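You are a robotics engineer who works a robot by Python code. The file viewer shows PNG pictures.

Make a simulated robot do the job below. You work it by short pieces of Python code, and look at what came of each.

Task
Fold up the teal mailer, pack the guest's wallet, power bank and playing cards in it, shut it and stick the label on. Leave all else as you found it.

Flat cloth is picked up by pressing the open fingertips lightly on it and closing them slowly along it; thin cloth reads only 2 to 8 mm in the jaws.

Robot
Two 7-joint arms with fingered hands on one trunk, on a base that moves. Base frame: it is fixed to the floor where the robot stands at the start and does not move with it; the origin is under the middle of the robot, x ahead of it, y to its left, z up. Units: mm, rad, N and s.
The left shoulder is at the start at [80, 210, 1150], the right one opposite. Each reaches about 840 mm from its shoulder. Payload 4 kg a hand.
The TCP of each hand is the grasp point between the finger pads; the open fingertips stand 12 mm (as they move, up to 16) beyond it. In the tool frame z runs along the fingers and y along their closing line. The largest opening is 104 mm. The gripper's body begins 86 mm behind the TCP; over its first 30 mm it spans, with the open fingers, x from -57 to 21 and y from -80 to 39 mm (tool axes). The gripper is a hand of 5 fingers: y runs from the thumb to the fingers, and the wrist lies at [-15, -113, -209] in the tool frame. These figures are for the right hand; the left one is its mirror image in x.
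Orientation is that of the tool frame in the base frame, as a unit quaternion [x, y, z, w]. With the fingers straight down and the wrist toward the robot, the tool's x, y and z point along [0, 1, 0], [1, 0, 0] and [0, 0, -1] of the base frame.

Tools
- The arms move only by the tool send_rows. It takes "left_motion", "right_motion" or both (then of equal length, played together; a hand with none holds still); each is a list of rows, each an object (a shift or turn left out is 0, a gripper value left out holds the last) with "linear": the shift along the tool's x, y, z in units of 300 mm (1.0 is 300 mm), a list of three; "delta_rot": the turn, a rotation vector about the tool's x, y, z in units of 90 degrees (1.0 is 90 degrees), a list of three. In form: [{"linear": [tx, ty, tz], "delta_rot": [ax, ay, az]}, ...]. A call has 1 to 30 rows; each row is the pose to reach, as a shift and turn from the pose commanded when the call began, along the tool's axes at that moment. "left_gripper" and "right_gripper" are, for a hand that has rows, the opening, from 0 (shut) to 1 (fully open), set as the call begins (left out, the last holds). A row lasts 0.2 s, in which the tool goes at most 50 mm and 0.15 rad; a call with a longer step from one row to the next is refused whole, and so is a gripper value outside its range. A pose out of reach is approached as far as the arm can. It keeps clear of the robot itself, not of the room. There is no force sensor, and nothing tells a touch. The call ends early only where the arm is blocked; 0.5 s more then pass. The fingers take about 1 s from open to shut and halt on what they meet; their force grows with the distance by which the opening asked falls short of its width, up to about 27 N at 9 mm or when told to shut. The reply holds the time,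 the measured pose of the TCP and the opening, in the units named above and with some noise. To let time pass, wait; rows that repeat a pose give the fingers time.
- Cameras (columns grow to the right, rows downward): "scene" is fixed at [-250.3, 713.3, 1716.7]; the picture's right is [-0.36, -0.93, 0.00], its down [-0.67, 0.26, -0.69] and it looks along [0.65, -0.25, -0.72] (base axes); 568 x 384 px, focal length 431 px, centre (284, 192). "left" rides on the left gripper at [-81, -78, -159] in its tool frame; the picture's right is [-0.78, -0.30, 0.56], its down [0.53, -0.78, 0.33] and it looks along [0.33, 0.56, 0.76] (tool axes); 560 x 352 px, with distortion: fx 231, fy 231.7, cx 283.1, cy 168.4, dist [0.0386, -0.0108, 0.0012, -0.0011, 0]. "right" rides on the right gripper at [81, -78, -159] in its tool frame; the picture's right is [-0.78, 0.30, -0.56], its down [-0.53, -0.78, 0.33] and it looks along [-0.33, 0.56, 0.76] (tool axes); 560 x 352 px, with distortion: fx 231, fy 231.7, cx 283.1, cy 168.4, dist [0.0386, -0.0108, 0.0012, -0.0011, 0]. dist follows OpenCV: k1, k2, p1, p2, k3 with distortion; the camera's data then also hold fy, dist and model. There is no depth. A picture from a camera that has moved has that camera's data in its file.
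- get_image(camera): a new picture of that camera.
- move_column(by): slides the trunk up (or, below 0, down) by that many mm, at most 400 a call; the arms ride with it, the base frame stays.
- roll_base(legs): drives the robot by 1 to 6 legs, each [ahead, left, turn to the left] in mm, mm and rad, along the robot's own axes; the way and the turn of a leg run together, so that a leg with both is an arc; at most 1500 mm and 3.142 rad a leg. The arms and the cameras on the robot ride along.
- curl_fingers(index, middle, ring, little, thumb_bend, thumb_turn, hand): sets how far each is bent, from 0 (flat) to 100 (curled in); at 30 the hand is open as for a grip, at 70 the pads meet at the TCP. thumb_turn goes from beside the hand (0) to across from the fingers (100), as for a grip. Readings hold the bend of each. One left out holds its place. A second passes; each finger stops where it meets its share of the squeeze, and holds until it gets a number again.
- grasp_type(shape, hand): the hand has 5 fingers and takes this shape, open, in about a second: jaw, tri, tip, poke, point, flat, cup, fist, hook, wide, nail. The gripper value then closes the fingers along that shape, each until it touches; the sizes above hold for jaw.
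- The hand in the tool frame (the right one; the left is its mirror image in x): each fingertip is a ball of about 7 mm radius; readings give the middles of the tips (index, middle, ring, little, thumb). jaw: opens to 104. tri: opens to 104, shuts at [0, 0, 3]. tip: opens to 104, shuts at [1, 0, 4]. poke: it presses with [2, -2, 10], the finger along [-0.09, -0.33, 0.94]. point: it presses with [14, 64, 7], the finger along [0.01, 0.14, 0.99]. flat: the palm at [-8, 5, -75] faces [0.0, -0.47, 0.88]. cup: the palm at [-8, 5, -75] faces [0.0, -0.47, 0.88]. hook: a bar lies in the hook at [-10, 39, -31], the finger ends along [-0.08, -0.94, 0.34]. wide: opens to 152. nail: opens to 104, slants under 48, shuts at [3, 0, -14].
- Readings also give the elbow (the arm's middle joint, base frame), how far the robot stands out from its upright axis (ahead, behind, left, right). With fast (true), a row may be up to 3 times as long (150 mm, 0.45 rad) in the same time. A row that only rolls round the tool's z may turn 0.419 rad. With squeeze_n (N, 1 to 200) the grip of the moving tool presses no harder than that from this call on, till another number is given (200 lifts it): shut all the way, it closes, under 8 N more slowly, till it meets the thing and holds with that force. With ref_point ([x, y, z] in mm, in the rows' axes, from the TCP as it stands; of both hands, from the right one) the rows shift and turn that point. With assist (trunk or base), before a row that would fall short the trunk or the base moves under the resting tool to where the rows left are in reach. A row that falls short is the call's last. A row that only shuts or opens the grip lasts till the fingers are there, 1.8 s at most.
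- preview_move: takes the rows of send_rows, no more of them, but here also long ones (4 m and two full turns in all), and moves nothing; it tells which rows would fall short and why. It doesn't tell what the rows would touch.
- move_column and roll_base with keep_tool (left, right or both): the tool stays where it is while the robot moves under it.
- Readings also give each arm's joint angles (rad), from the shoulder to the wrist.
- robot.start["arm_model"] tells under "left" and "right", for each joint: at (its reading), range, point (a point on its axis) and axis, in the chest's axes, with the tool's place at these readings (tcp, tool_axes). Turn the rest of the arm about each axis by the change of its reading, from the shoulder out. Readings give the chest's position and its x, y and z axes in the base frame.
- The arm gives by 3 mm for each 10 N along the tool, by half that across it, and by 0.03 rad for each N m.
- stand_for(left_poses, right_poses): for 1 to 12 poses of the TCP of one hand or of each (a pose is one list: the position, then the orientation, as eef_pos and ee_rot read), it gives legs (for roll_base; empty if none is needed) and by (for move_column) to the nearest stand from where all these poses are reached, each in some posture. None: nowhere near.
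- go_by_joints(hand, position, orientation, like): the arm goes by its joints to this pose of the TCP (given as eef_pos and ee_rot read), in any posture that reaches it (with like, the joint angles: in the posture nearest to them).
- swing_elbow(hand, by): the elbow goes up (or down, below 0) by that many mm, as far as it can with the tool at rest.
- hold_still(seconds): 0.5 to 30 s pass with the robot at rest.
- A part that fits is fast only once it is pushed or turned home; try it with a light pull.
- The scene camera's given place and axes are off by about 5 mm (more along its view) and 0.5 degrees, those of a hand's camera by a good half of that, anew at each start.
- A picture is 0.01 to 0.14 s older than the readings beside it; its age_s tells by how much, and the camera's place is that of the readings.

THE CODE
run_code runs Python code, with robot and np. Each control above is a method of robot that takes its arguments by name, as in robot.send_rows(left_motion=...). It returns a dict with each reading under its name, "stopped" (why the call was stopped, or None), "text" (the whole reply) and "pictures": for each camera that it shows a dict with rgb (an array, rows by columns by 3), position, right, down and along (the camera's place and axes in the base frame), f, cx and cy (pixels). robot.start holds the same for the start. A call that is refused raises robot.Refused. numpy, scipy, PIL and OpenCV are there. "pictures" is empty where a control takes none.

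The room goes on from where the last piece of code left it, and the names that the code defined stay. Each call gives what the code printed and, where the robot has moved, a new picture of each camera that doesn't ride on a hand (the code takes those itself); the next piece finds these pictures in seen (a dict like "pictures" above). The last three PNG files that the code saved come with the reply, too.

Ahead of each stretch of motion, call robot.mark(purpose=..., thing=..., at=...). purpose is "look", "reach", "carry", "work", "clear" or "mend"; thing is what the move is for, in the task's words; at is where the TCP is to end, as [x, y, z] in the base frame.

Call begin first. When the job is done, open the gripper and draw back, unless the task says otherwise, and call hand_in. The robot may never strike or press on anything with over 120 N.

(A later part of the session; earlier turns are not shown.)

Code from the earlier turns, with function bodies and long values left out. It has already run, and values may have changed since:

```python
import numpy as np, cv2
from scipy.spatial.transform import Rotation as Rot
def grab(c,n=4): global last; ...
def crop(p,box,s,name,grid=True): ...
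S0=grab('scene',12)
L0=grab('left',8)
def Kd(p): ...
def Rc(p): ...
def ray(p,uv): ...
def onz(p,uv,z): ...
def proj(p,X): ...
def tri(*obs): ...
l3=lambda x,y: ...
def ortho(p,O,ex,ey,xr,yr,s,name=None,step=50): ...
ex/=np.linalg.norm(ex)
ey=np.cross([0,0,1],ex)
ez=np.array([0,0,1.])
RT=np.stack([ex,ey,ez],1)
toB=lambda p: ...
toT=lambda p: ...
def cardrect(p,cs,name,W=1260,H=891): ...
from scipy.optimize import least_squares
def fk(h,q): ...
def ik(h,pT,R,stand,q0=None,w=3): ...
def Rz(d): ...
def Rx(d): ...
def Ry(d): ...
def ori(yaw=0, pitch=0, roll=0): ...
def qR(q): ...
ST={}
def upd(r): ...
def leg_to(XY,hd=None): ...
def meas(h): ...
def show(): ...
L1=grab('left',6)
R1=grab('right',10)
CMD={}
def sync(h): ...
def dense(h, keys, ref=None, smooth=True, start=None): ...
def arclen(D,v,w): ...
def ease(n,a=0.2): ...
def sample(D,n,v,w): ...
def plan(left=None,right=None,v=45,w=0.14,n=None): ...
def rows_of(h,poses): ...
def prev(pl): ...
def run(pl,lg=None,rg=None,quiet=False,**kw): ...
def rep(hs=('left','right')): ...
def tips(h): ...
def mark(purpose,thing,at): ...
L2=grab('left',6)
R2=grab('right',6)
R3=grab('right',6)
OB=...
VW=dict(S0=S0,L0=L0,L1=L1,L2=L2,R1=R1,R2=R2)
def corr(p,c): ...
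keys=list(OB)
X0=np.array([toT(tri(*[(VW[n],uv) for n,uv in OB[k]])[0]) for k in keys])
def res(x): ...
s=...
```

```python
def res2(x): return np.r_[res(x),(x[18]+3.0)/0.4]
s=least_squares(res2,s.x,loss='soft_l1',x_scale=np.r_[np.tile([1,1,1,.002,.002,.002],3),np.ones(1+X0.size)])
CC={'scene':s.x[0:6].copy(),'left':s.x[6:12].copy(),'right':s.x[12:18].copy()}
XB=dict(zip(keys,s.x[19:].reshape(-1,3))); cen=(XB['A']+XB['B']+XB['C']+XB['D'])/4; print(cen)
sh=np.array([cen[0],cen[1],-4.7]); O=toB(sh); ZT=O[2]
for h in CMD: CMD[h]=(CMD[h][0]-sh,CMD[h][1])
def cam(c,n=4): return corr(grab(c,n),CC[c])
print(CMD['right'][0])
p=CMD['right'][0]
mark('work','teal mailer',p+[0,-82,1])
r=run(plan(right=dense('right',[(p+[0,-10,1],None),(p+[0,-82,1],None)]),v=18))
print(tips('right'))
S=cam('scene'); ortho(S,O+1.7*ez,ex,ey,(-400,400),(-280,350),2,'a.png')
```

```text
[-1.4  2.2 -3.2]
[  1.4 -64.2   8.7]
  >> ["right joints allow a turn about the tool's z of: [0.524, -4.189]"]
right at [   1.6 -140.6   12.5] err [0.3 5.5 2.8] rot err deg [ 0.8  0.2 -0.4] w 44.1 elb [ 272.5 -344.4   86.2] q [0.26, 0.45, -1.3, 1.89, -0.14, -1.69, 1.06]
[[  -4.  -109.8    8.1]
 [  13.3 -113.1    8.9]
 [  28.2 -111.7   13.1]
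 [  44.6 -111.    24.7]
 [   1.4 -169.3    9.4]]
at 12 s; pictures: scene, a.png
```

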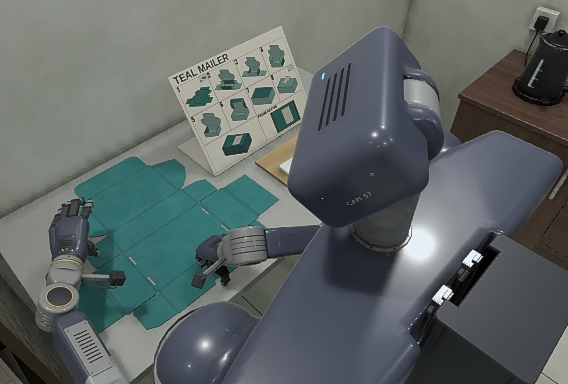

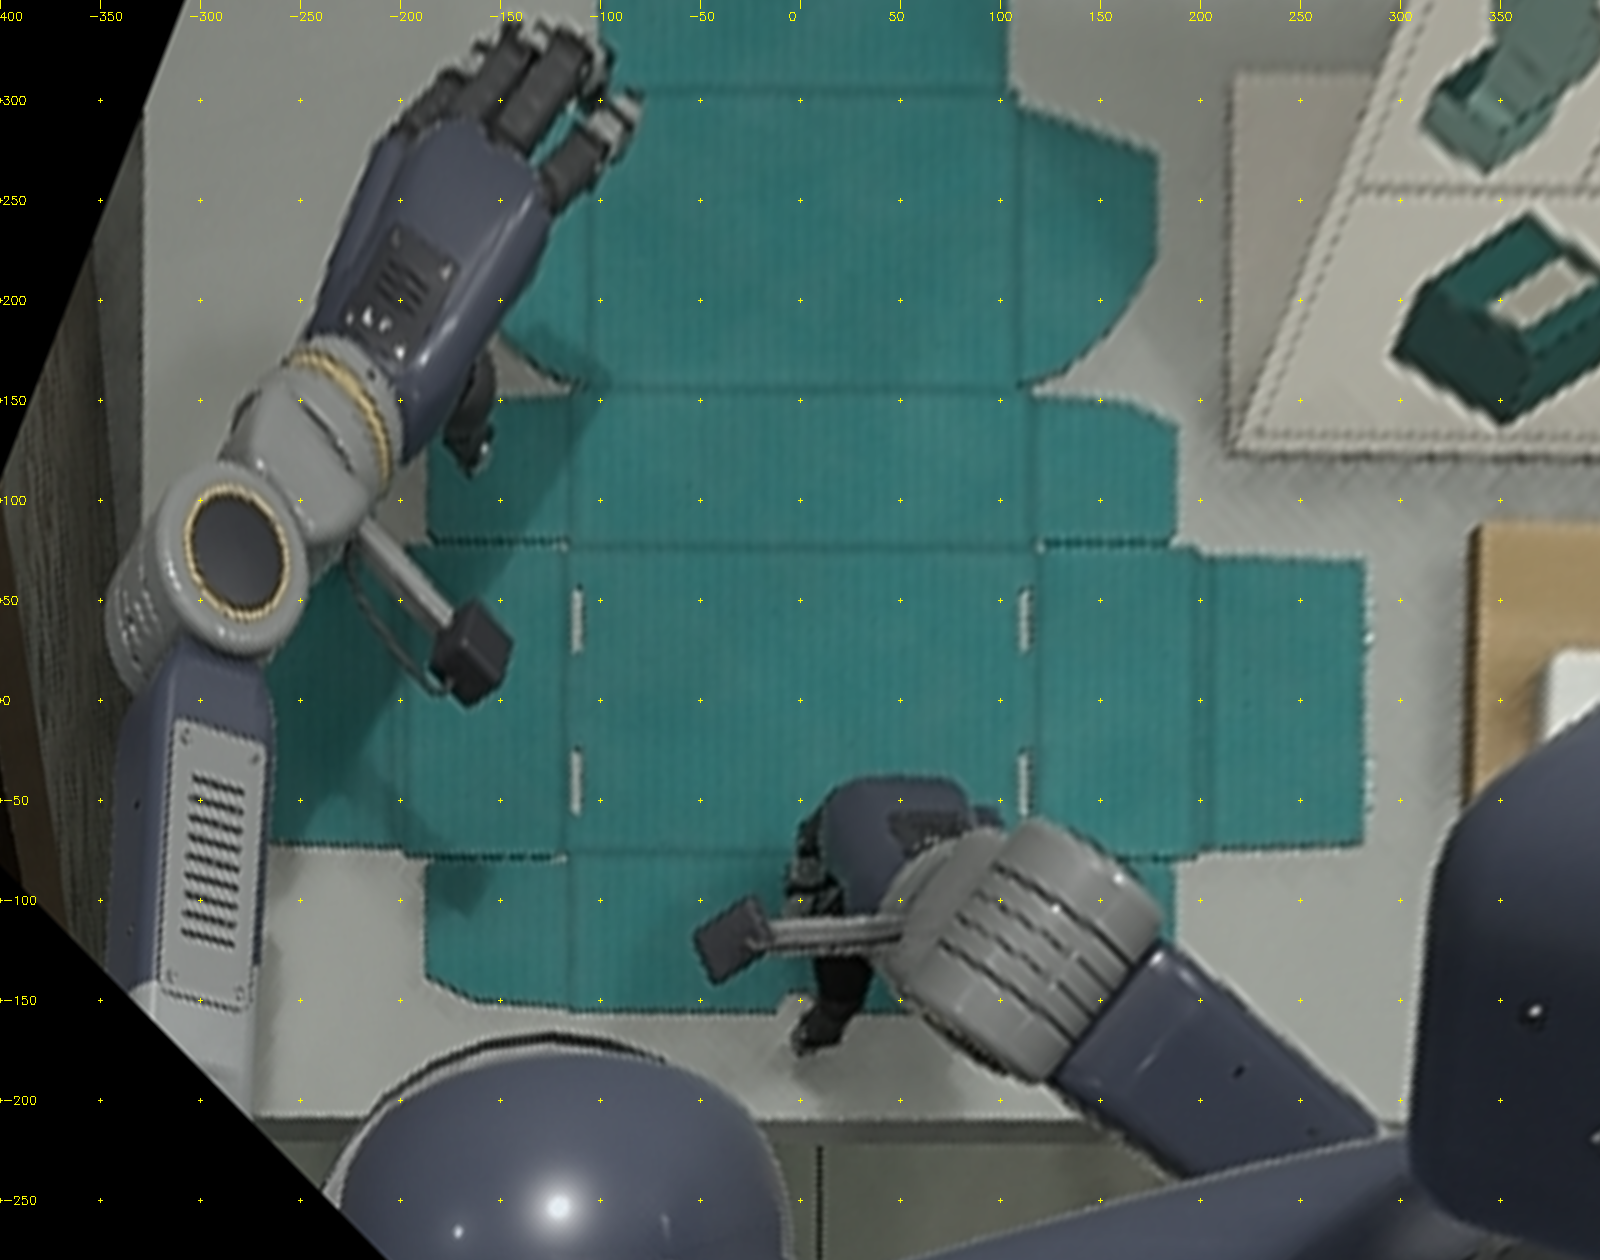

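```python
mark('mend','teal mailer',[0,-47,9.5])
r=run(plan(right=dense('right',[([1,-135,24],None),([0,-55,26],None),([0,-47,18],None),([0,-47,9.5],None)]),v=28))
print(tips('right'),ST['right_fingertips'])
mark('reach','teal mailer',meas('left')[0])
r=upd(robot.grasp_type(shape='nail',hand='left')); print(r['text'])
L=cam('left',6); R=cam('right',6)
crop(L,(0,0,560,352),3,'a.png',False); crop(L,(230,110,360,330),6,'b.png');  ortho(R,O+1.7*ez,ex,ey,(-250,250),(-200,200),3,'c.png')
```

```text
>> ["right joints allow a turn about the tool's z of: [1.047, -3.491]"]
right at [ -1.6 -47.9  14.5] err [-1.6 -0.9  5. ] rot err deg [-0.1  0.1 -0. ] w 41.9 elb [ 269.8 -285.   119. ] q [0.16, 0.67, -1.12, 1.6, 0.07, -1.53, 1.0]
[[ -8.1 -21.5  10.3]
 [  9.9 -20.3  10.6]
 [ 24.8 -18.8  14.7]
 [ 41.1 -17.8  26.4]
 [ -1.6 -76.6  11.8]] [[6.5, 26.4, 4.2], [-11.5, 27.6, 3.9], [-26.4, 29.1, -0.3], [-42.7, 30.1, -12.0], [0.0, -28.7, 2.7]]
t: 14.5
left_eef_pos: [486.3, 897.0, 952.4]
left_ee_rot: [0.704, 0.583, 0.261, 0.312]
left_width: 103.1
left_shape: nail
left_bend: [31.0, 92.0, 93.0, 93.0, 30.0, 97.0]
left_fingertips: [[-0.9, 58.4, 3.6], [9.6, -3.3, -45.0], [24.7, -6.5, -53.5], [37.2, -9.2, -57.1], [0.9, -59.7, 2.0]]
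left_joint angles: [0.836, 0.572, -0.915, 1.386, 1.595, -0.597, -1.126]
left_elbow: [-14.8, 860.9, 941.8]
right_eef_pos: [414.3, 702.1, 854.9]
right_ee_rot: [0.544, 0.839, 0.002, 0.001]
right_width: 41.6
right_shape: jaw
right_bend: [55.0, 54.0, 54.0, 54.0, 54.0, 100.0]
right_fingertips: [[6.5, 26.4, 4.2], [-11.5, 27.6, 3.9], [-26.4, 29.1, -0.3], [-42.7, 30.1, -12.0], [-0.1, -29.9, 2.3]]
right_joint angles: [0.162, 0.674, -1.121, 1.602, 0.068, -1.529, 0.998]
right_elbow: [309.9, 357.2, 960.3]
trunk travel left (down, up): [-575.0, 265.0]
robot x, y, heading: [-31.4, 485.2, 0.43]
stands out: [687.0, 270.0, 395.0, 322.0]
chest position: [-30.1, 487.8, 1200.5]
chest axes: [[0.9096, 0.4155, -0.0012], [-0.4155, 0.9096, -0.0006], [0.0009, 0.001, 1.0]]
at 15 s; pictures: scene, a.png, b.png, c.png
```

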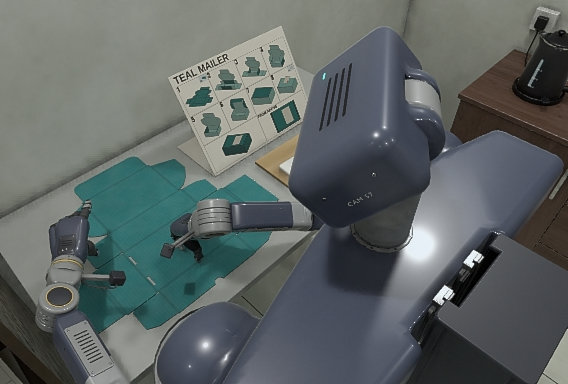

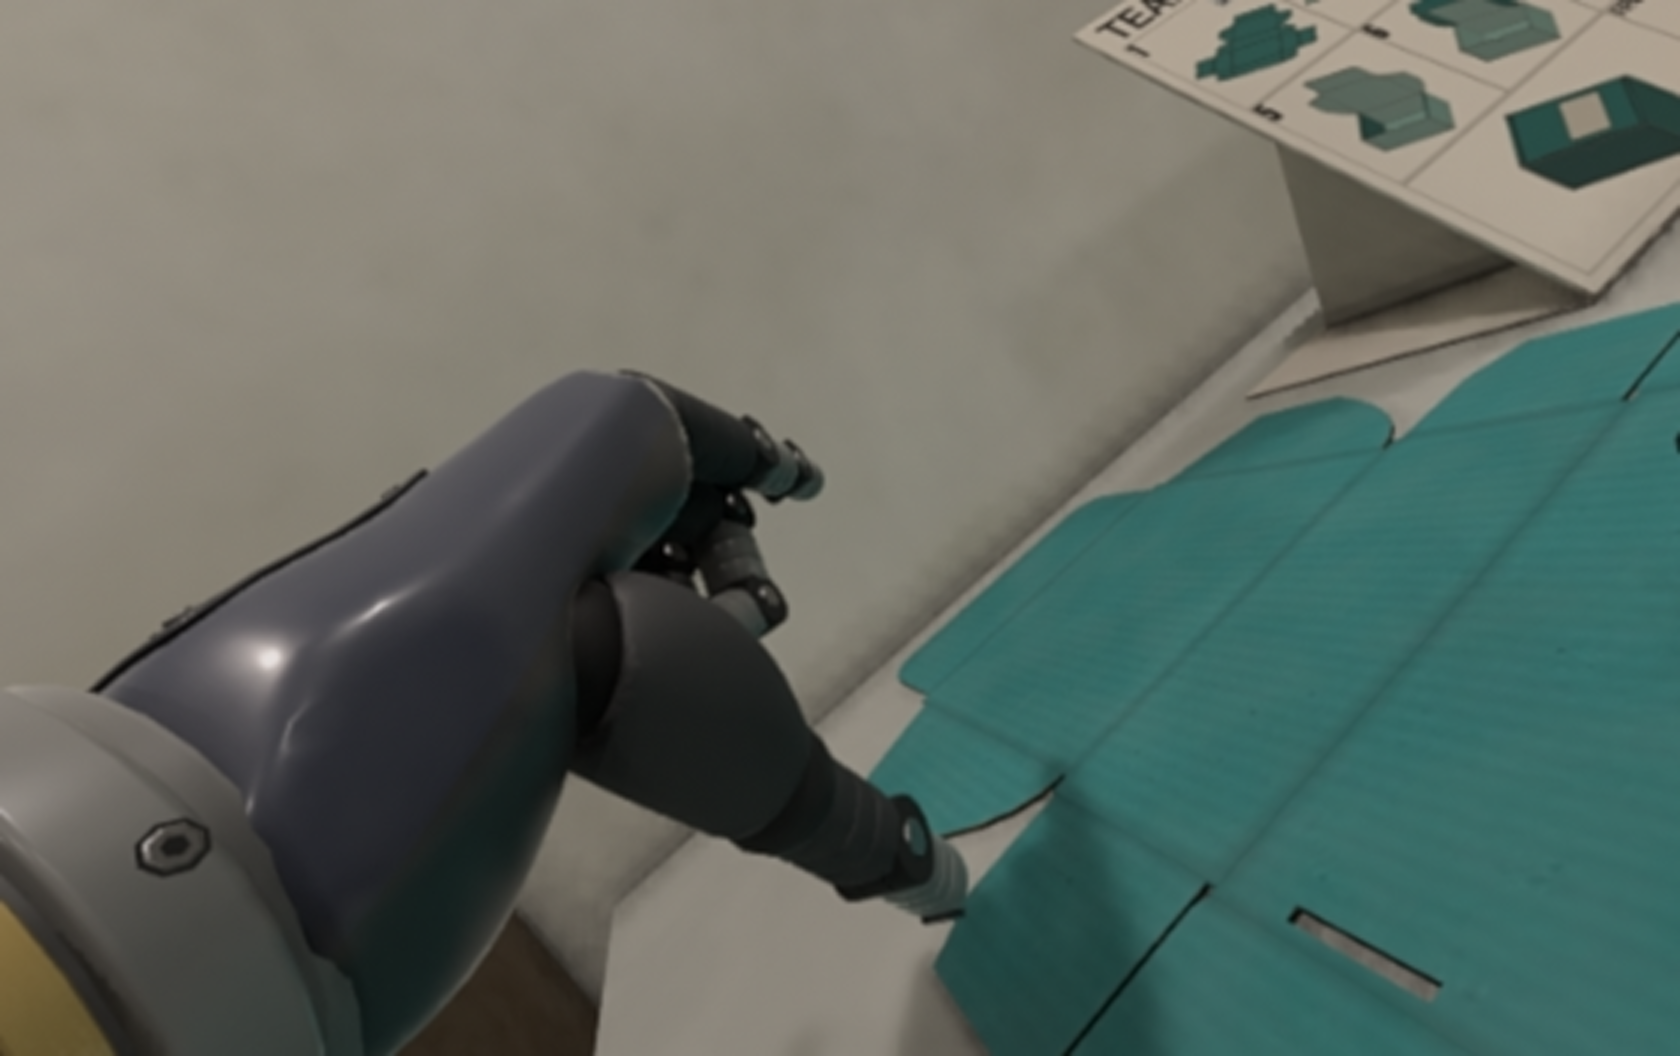

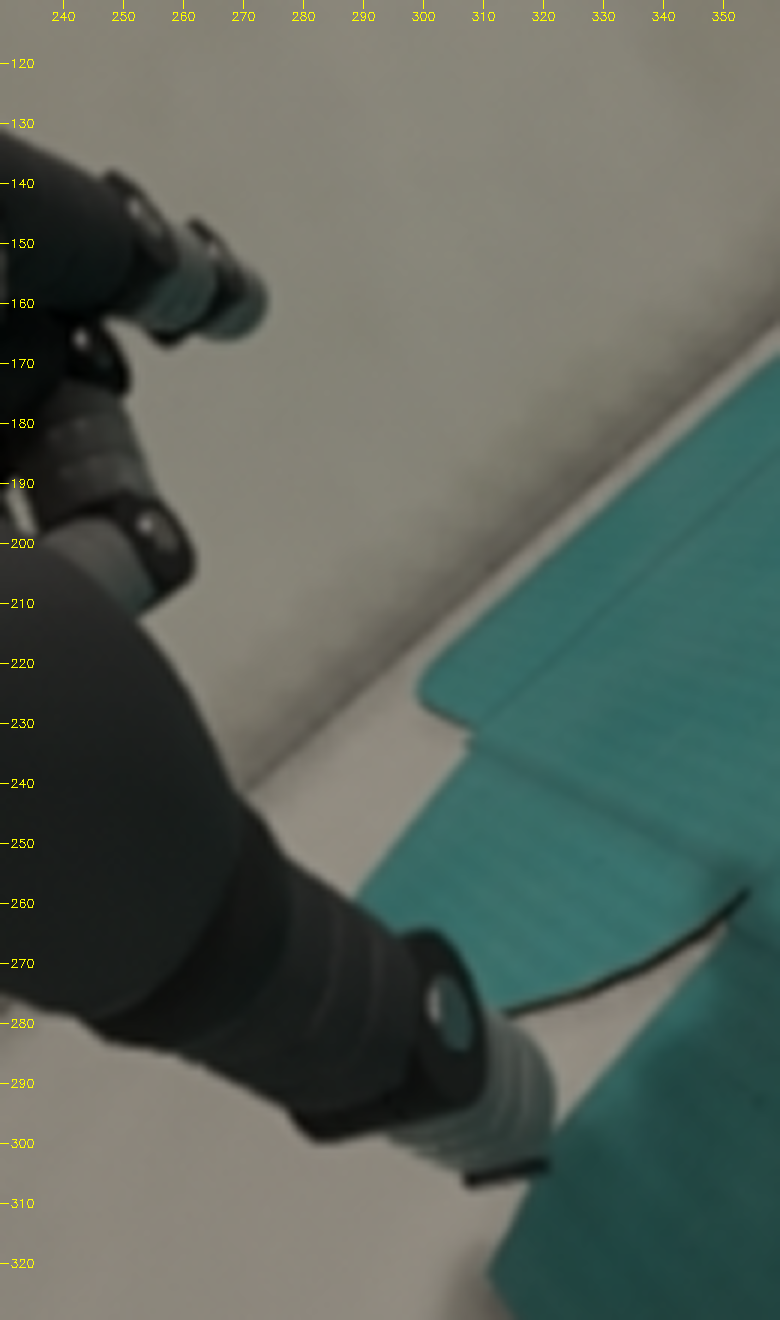

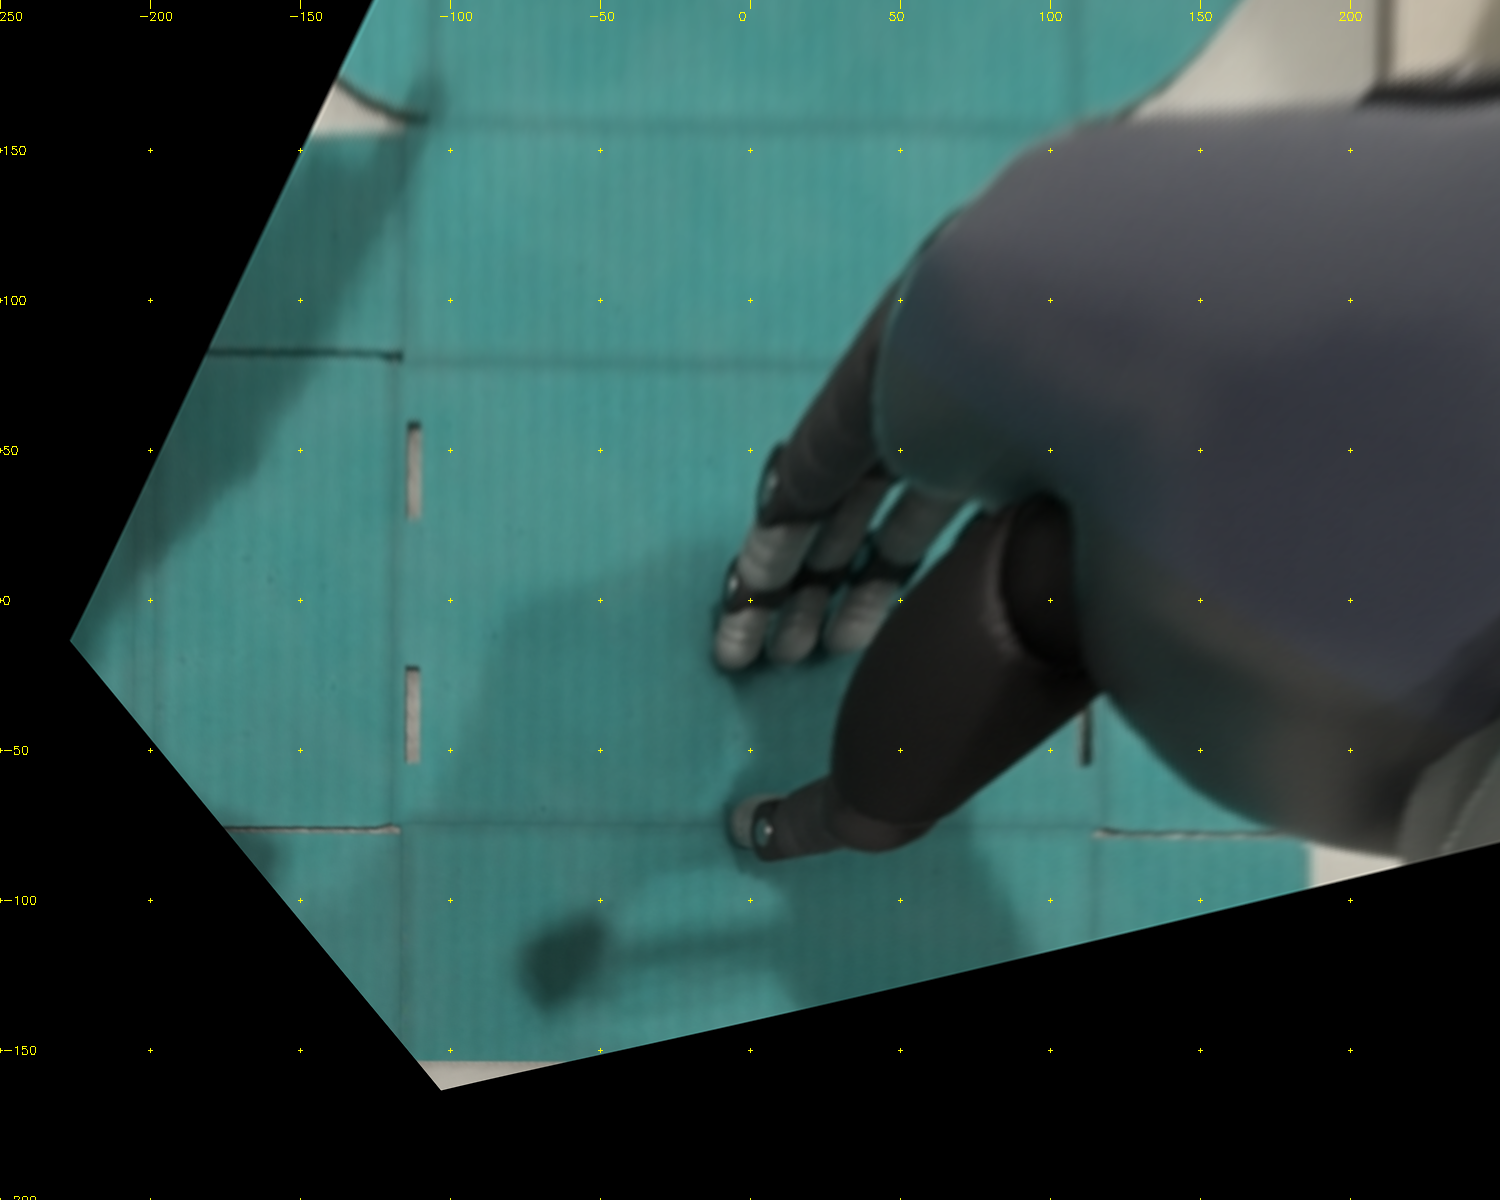

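```python
RL=ori(-42,28); THn=np.array([1,-29,-8.])
mark('reach','teal mailer',np.array([-170,170,24])-RL@THn)
r=run(plan(left=dense('left',[([-171,150,45],RL),([-170,170,24],RL)],ref=THn)),lg=0.42)
print(ST['left_fingertips'],ST['left_bend']); print(tips('left'))
L=cam('left',6)
def overlay_tips(p,h,im=None):
    q=dict(p); im=p['rgb'].copy()
    for t,uv in zip(tips(h),proj(p,toB(tips(h)))): im[int(round(uv[1])),int(round(uv[0]))]=(255,0,0)
    q['rgb']=im; return q
def gam(p,g=0.7):
    q=dict(p); q['rgb']=(255*(p['rgb']/255.)**g).astype(np.uint8); return q
crop(gam(L),(0,0,560,352),3,'a.png',False); crop(overlay_tips(gam(L),'left'),(220,150,360,300),8,'b.png')
```

```text
>> ["left joints allow a turn about the tool's z of: [0.349, -0.175]"]
left at [-149.   190.    30.3] err [ 0.6 -1.1 -0.3] rot err deg [ 0.1 -0.  -0.1] w 45.1 elb [-313.7 -249.3  184.7] q [0.42, 0.99, -0.84, 0.62, 1.73, -0.75, -1.26]
[[-2.5, 26.9, -16.0], [8.6, -4.5, -48.3], [25.1, -8.0, -56.3], [35.7, -8.9, -63.2], [-0.4, -27.7, -13.2]] [66.0, 94.0, 96.0, 97.0, 39.0, 100.0]
[[-136.3  200.4   57.1]
 [-173.3  176.    70.8]
 [-190.1  181.9   76.2]
 [-200.7  186.    81.9]
 [-169.2  167.    28.9]]
at 16 s; pictures: scene, a.png, b.png
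```

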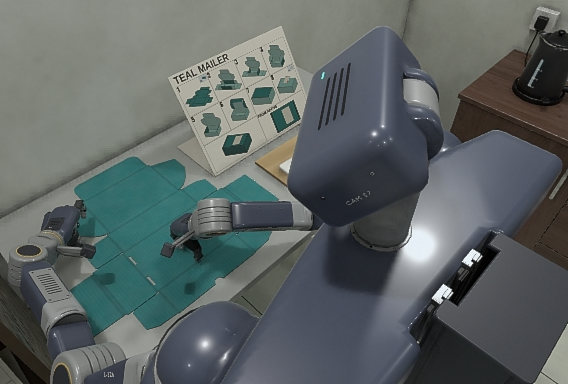

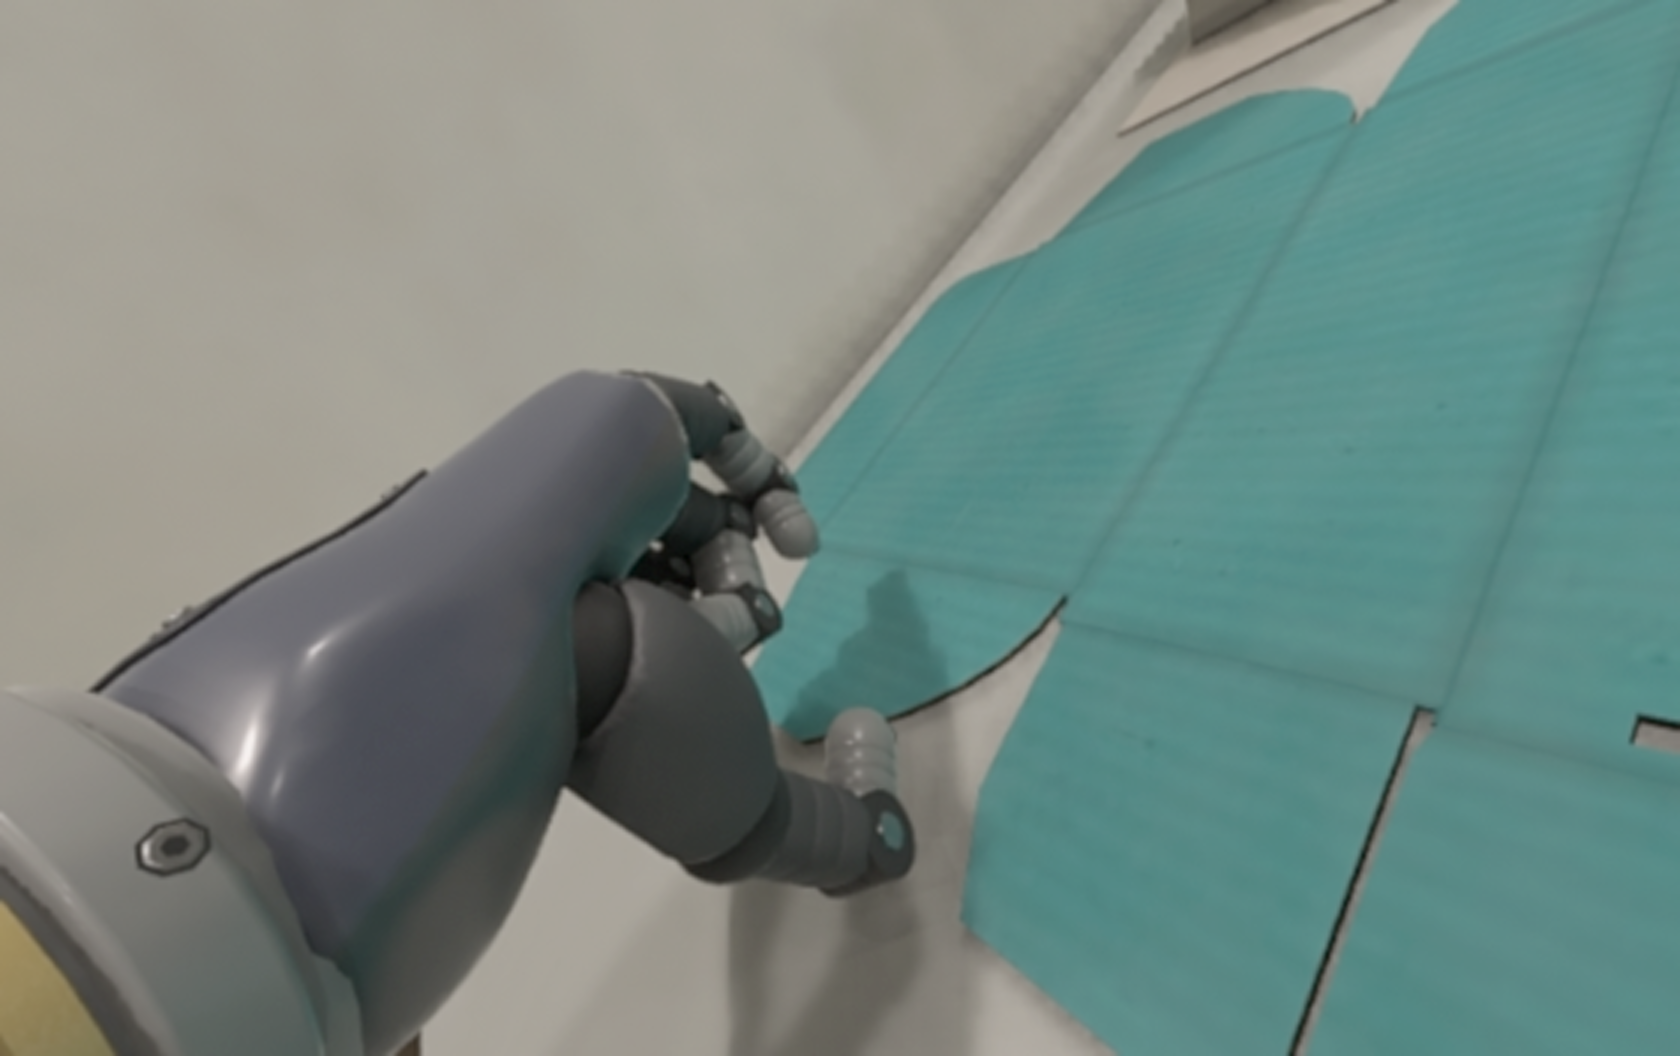

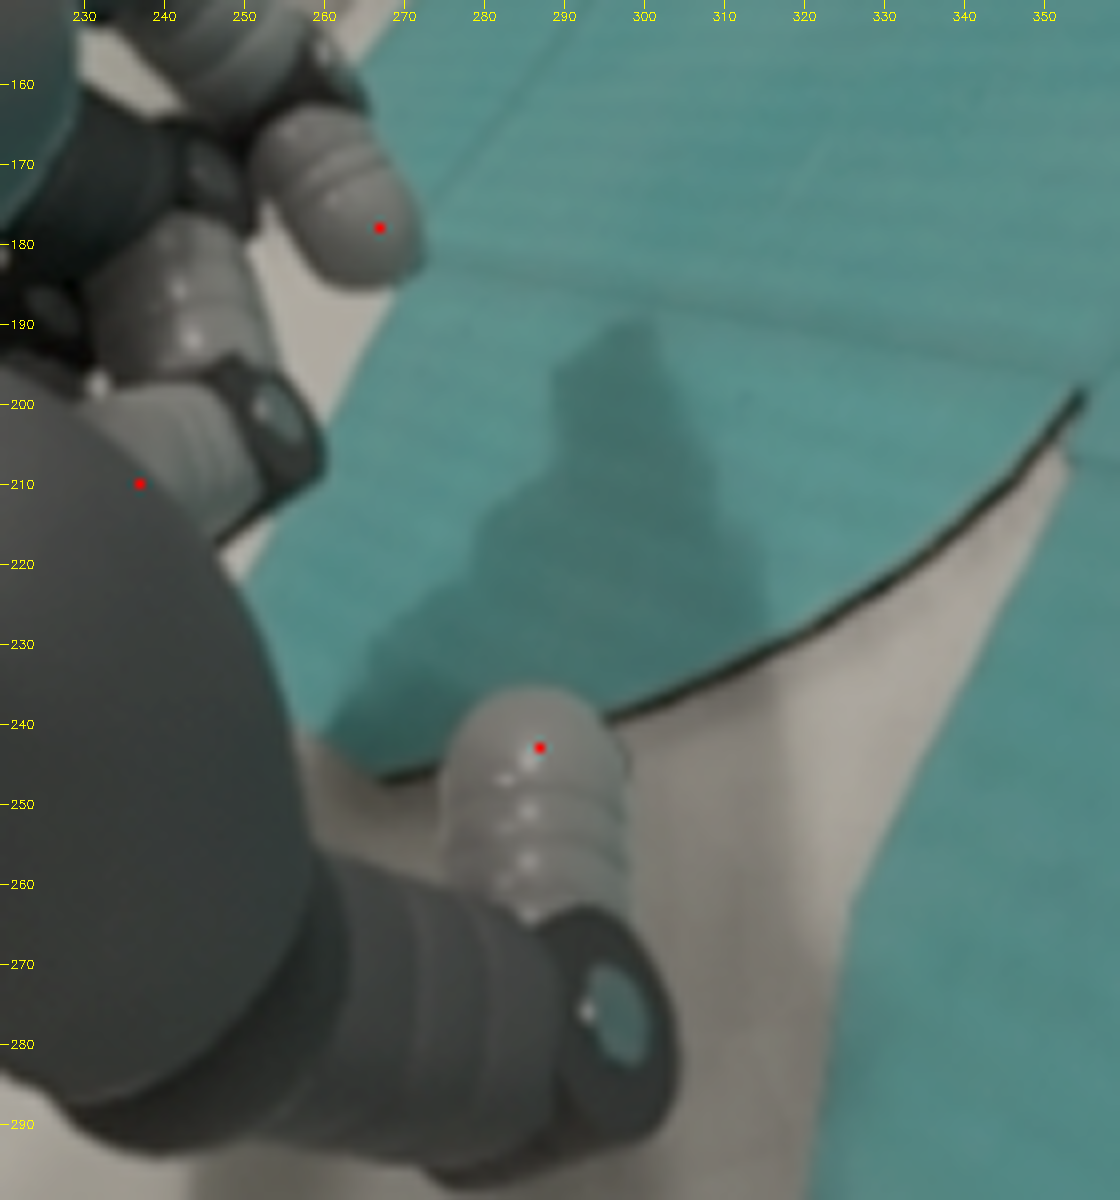

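```python
ortho(L,O+2.5*ez,ex,ey,(-220,-80),(120,260),8,'a.png',10)
def toolpt(p,h,uv,x):
    P_,R_=meas(h); o,v=ray(p,uv); o=(toT(o)-P_)@R_; v=(v@RT)@R_; return o+v*(x-o[0])/v[0]
print('IP',toolpt(L,'left',(296,276),-9.5),'idx DIP',toolpt(L,'left',(260,156),-9),'idx PIP',toolpt(L,'left',(241,131),-10),'mid DIP',toolpt(L,'left',(254,201),1),'mid PIP',toolpt(L,'left',(246,171),1))
```

```text
IP [ -9.5 -52.9 -31.3] idx DIP [ -9.   40.2 -27.7] idx PIP [-10.   56.4 -46.2] mid DIP [  1.    1.  -37.6] mid PIP [  1.   27.5 -37.7]
at 16 s; pictures: a.png
```

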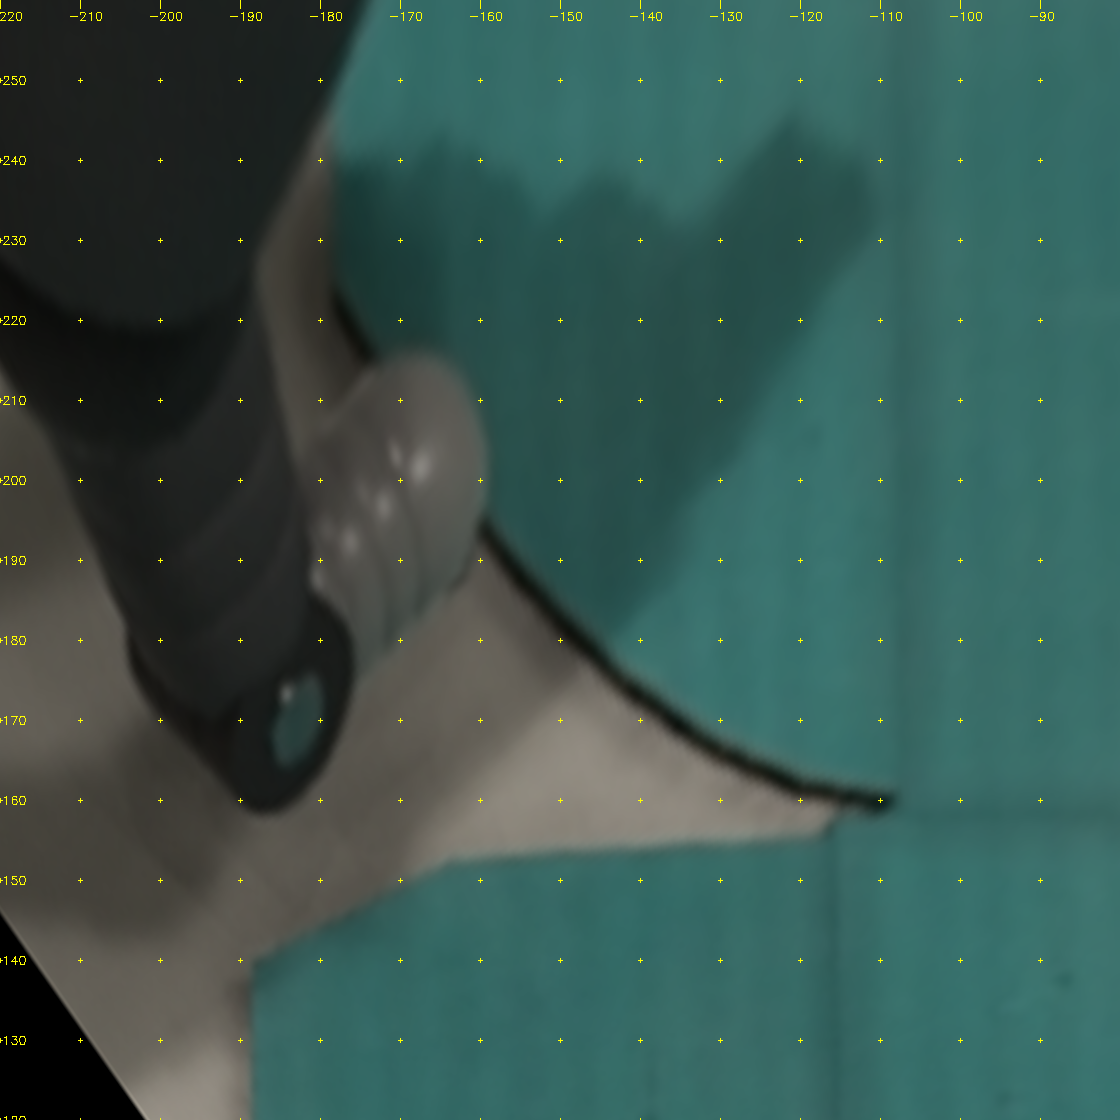

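```python
THn=np.array([-0.4,-27.7,-13.2]); RL=ori(-45,6)
mark('reach','teal mailer',np.array([-162,178,9])-RL@THn)
pl=plan(left=dense('left',[([-163,177,19],RL),([-162,178,8.5],RL)],ref=THn),v=10,w=0.1); prev(pl)
r=run(pl)
print(ST['left_fingertips'],ST['left_bend']); print(tips('left'))
L=cam('left',6); crop(overlay_tips(gam(L),'left'),(220,150,360,300),8,'b.png')
```

```text
preview 6 rows: every row is in reach
left fingertips at the last pose, as now bent (base frame): [[605.0, 920.0, 857.0], [576.0, 943.0, 887.0], [579.0, 959.0, 895.0], [581.0, 970.0, 901.0], [554.0, 941.0, 850.0]]
  >> ["left joints allow a turn about the tool's z of: [0.0, -0.349]"]
left at [-143.2  195.8   -2.7] err [-1.4 -3.  -1. ] rot err deg [ 0.1  0.1 -0. ] w 43.7 elb [-242.2 -185.7  265.1] q [0.1, 1.28, -0.92, 0.04, 1.63, -0.9, -1.19]
[[-0.7, 29.1, -14.1], [8.8, -3.9, -46.7], [25.8, -6.8, -55.1], [36.8, -8.3, -62.3], [-0.8, -30.3, -15.5]] [62.0, 93.0, 95.0, 96.0, 40.0, 100.0]
[[-123.3  214.7   14.4]
 [-155.5  195.7   43.4]
 [-170.2  205.1   51.5]
 [-179.5  211.2   58.5]
 [-165.1  172.7    9.6]]
at 18 s; pictures: scene, b.png
```

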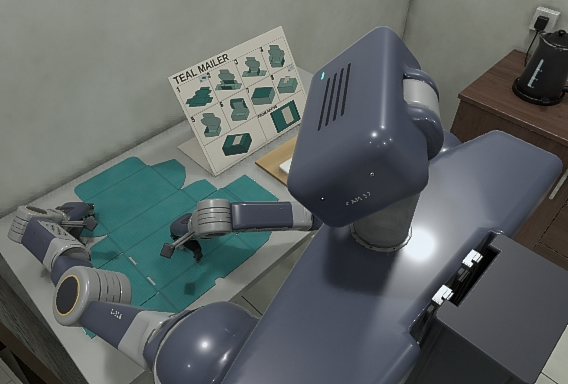

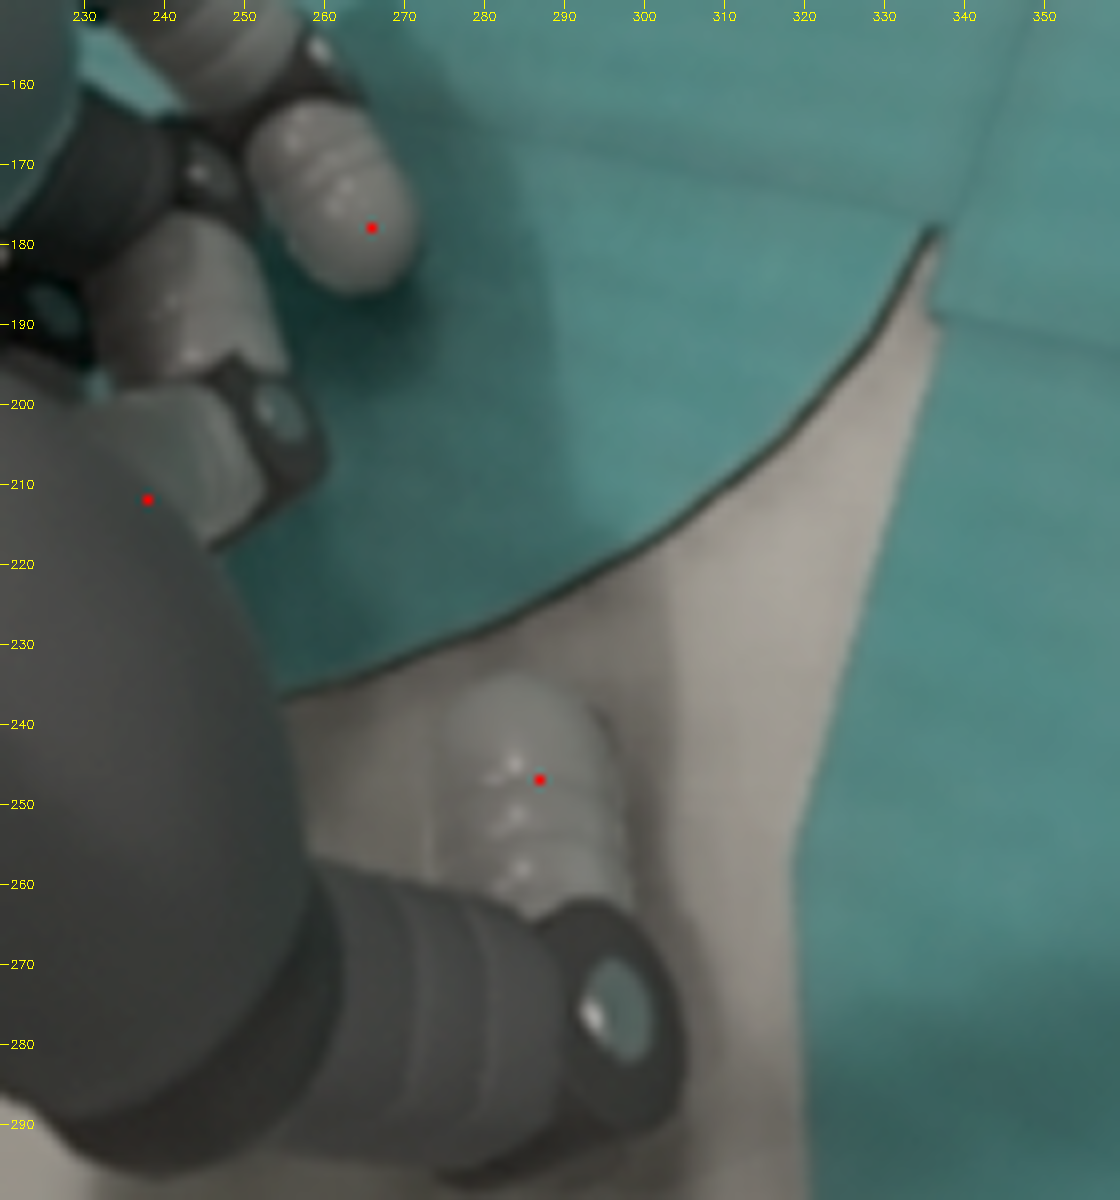

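```python
mark('reach','teal mailer',meas('left')[0])
r=upd(robot.roll_base(legs=[[50,0,0]],keep_tool='both')); print(r['stopped'],[l for l in r['text'].split('\n') if l.split(':')[0] not in robot.start])
show(); rep(); print(tips('left')[4],ST['left_fingertips'][4]); print(tips('right'))
L=cam('left',6); crop(overlay_tips(gam(L),'left'),(220,150,360,300),8,'b.png')
```

```text
None ['cut short: leg 1']
base [  13.  -543.6] 0.3 chest z 358.5
left [-143.   196.    -2.6] w 43.7 elb [-242.2 -185.7  265.1] q [0.098, 1.283, -0.925, 0.045, 1.627, -0.895, -1.194]
right [ -2.8 -46.3  14. ] w 41.2 elb [ 267.1 -287.9  116.8] q [0.166, 0.67, -1.121, 1.607, 0.066, -1.525, 0.998]
left at [-143.   196.    -2.6] err [-1.2 -2.7 -0.9] rot err deg [ 0.1  0.1 -0. ] w 43.7 elb [-242.2 -185.7  265.1] q [0.1, 1.28, -0.92, 0.04, 1.63, -0.9, -1.19]
right at [ -2.8 -46.3  14. ] err [-2.8  0.7  4.5] rot err deg [0.3 0.3 0. ] w 41.2 elb [ 267.1 -287.9  116.8] q [0.17, 0.67, -1.12, 1.61, 0.07, -1.52, 1.0]
[-164.9  173.     9.7] [-0.8, -30.3, -15.5]
[[ -8.1 -18.1   9.7]
 [  8.4 -17.9  10.6]
 [ 23.6 -17.2  14.3]
 [ 40.  -16.3  25.9]
 [ -2.8 -74.5  10.4]]
at 18 s; pictures: scene, b.png
```

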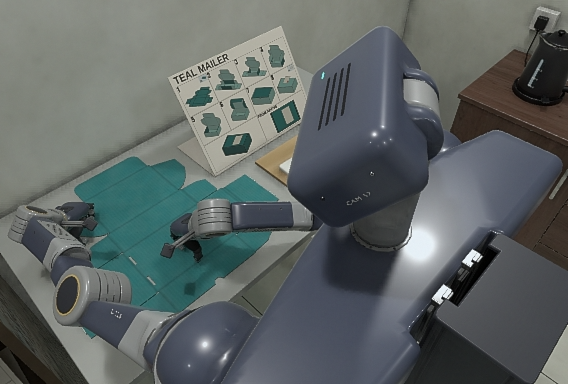

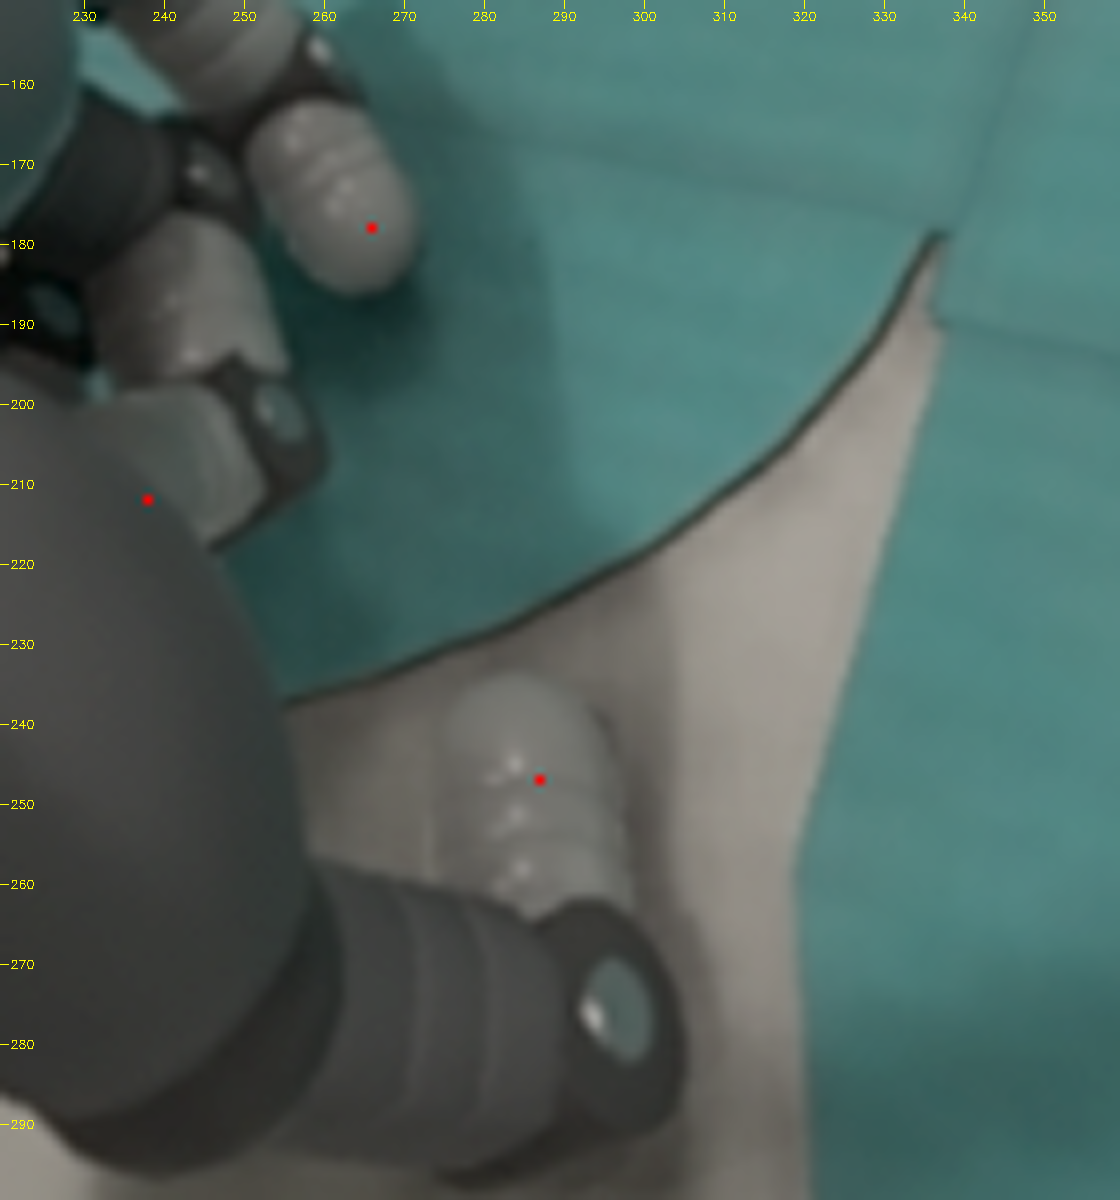

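```python
mark('mend','teal mailer',CMD['left'][0]+[-4,-20,10])
r=run(plan(left=dense('left',[(CMD['left'][0]+[-4,-20,10],None)]),v=20))
r=upd(robot.roll_base(legs=[[55,0,0]],keep_tool='both')); print(r['stopped'],[l for l in r['text'].split('\n') if l.split(':')[0] not in robot.start])
show(); rep(); print(tips('left')[4],ST['left_fingertips'][4]); print(tips('right'))
L=cam('left',6); crop(overlay_tips(gam(L),'left'),(220,150,360,300),8,'b.png')
```

```text
>> ["left joints allow a turn about the tool's z of: [0.175, -1.92]"]
left at [-146.2  176.8    8. ] err [-0.3 -1.9 -0.3] rot err deg [ 0.1  0.3 -0. ] w 43.7 elb [-292.8 -206.7  236.9] q [0.29, 1.18, -1.02, 0.45, 1.51, -0.9, -0.94]
None []
base [  12.  -486.6] 0.48 chest z 358.4
left [-146.7  174.9    7.7] w 43.7 elb [-346.4 -197.4  201.8] q [0.525, 1.056, -1.154, 0.897, 1.361, -0.906, -0.681]
right [ -1.3 -47.6  14.1] w 40.9 elb [ 268.5 -267.2  100. ] q [0.206, 0.545, -1.194, 1.78, -0.044, -1.628, 1.026]
left at [-146.7  174.9    7.7] err [-0.9 -3.9 -0.6] rot err deg [ 0.1  0.1 -0. ] w 43.7 elb [-346.4 -197.4  201.8] q [0.52, 1.06, -1.15, 0.9, 1.36, -0.91, -0.68]
right at [ -1.3 -47.6  14.1] err [-1.3 -0.6  4.6] rot err deg [0.3 0.3 0. ] w 40.9 elb [ 268.5 -267.2  100. ] q [0.21, 0.55, -1.19, 1.78, -0.04, -1.63, 1.03]
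[-168.6  151.8   20. ] [-0.8, -30.3, -15.5]
[[ -6.6 -19.4   9.8]
 [  9.9 -19.2  10.7]
 [ 25.1 -18.5  14.4]
 [ 41.5 -17.5  26. ]
 [ -0.7 -76.9  10.9]]
at 21 s; pictures: scene, b.png
```

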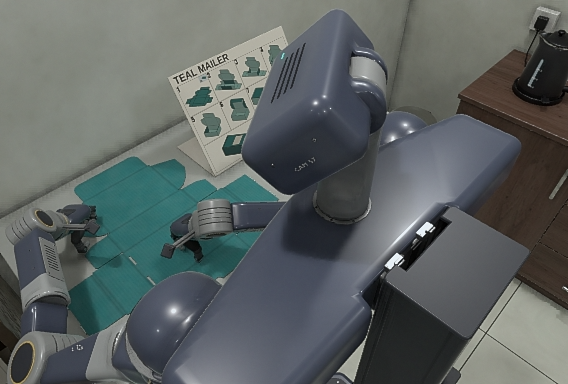

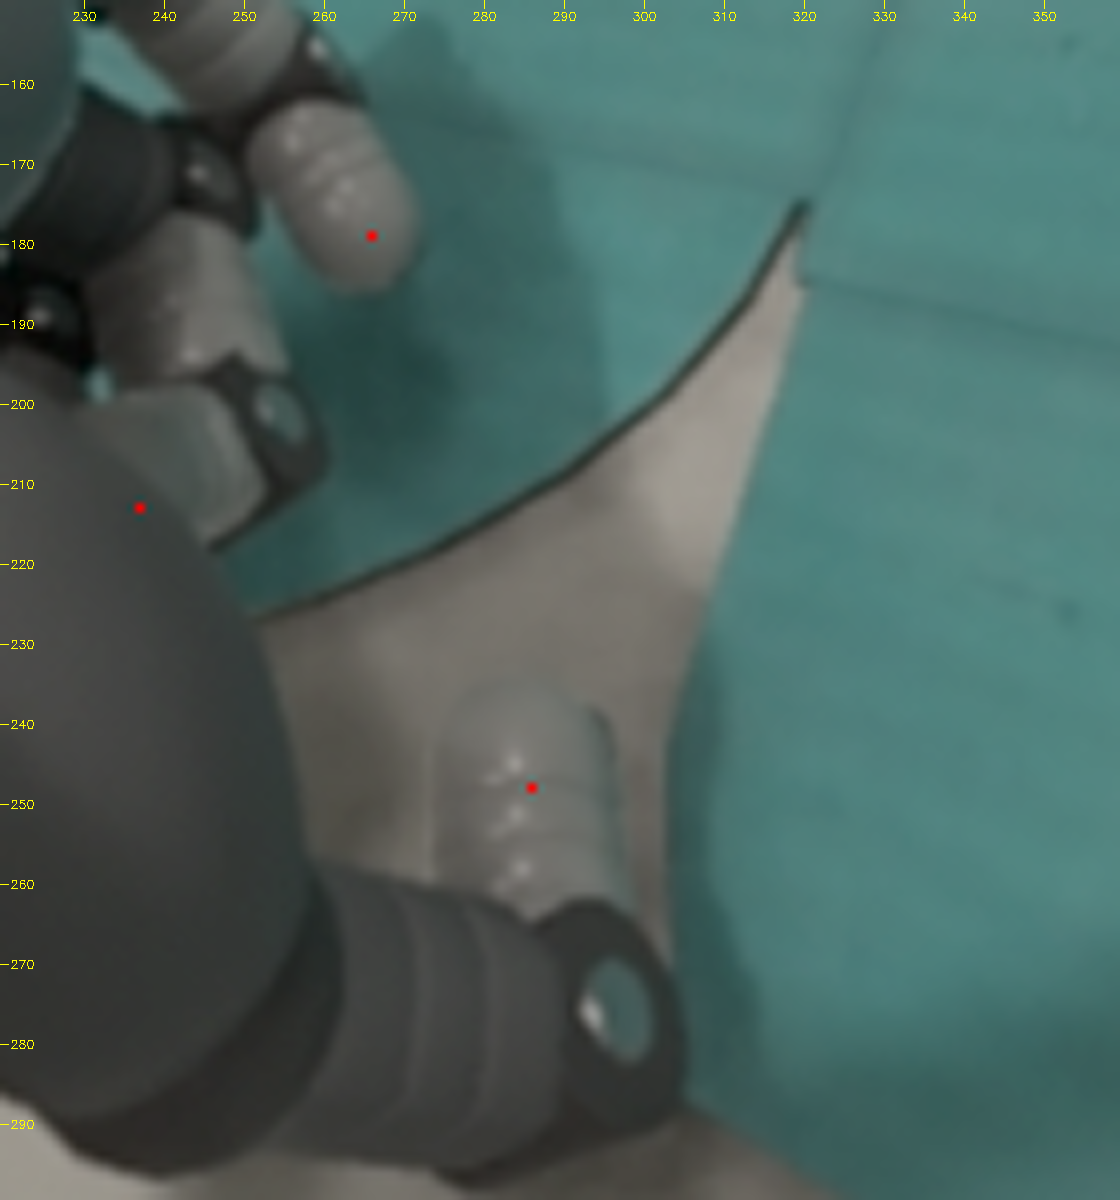

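```python
sync('left'); THn=np.array([-0.5,-28,-15.])
mark('reach','teal mailer',np.array([-162,178,6.5])-RL@THn)
r=run(plan(left=dense('left',[([-164,172,14],RL),([-162,178,6.5],RL)],ref=THn),v=10,w=0.1))
def pt(h,ref): p,R=meas(h); return p+R@np.array(ref)
print(ST['left_fingertips'][4],ST['left_bend'],pt('left',THn))
L=cam('left',6); crop(overlay_tips(gam(L),'left'),(220,150,360,300),8,'b.png')
```

```text
>> ["left joints allow a turn about the tool's z of: [0.349, -2.094]"]
left at [-141.2  199.    -5.4] err [ 0.3 -0.2  0.1] rot err deg [ 0.   0.1 -0. ] w 43.7 elb [-317.3 -179.5  210.8] q [0.41, 1.09, -1.1, 0.7, 1.42, -0.88, -0.8]
[-0.8, -30.3, -15.5] [62.0, 93.0, 95.0, 96.0, 40.0, 100.0] [-161.7  177.8    6.6]
at 22 s; pictures: scene, b.png
```

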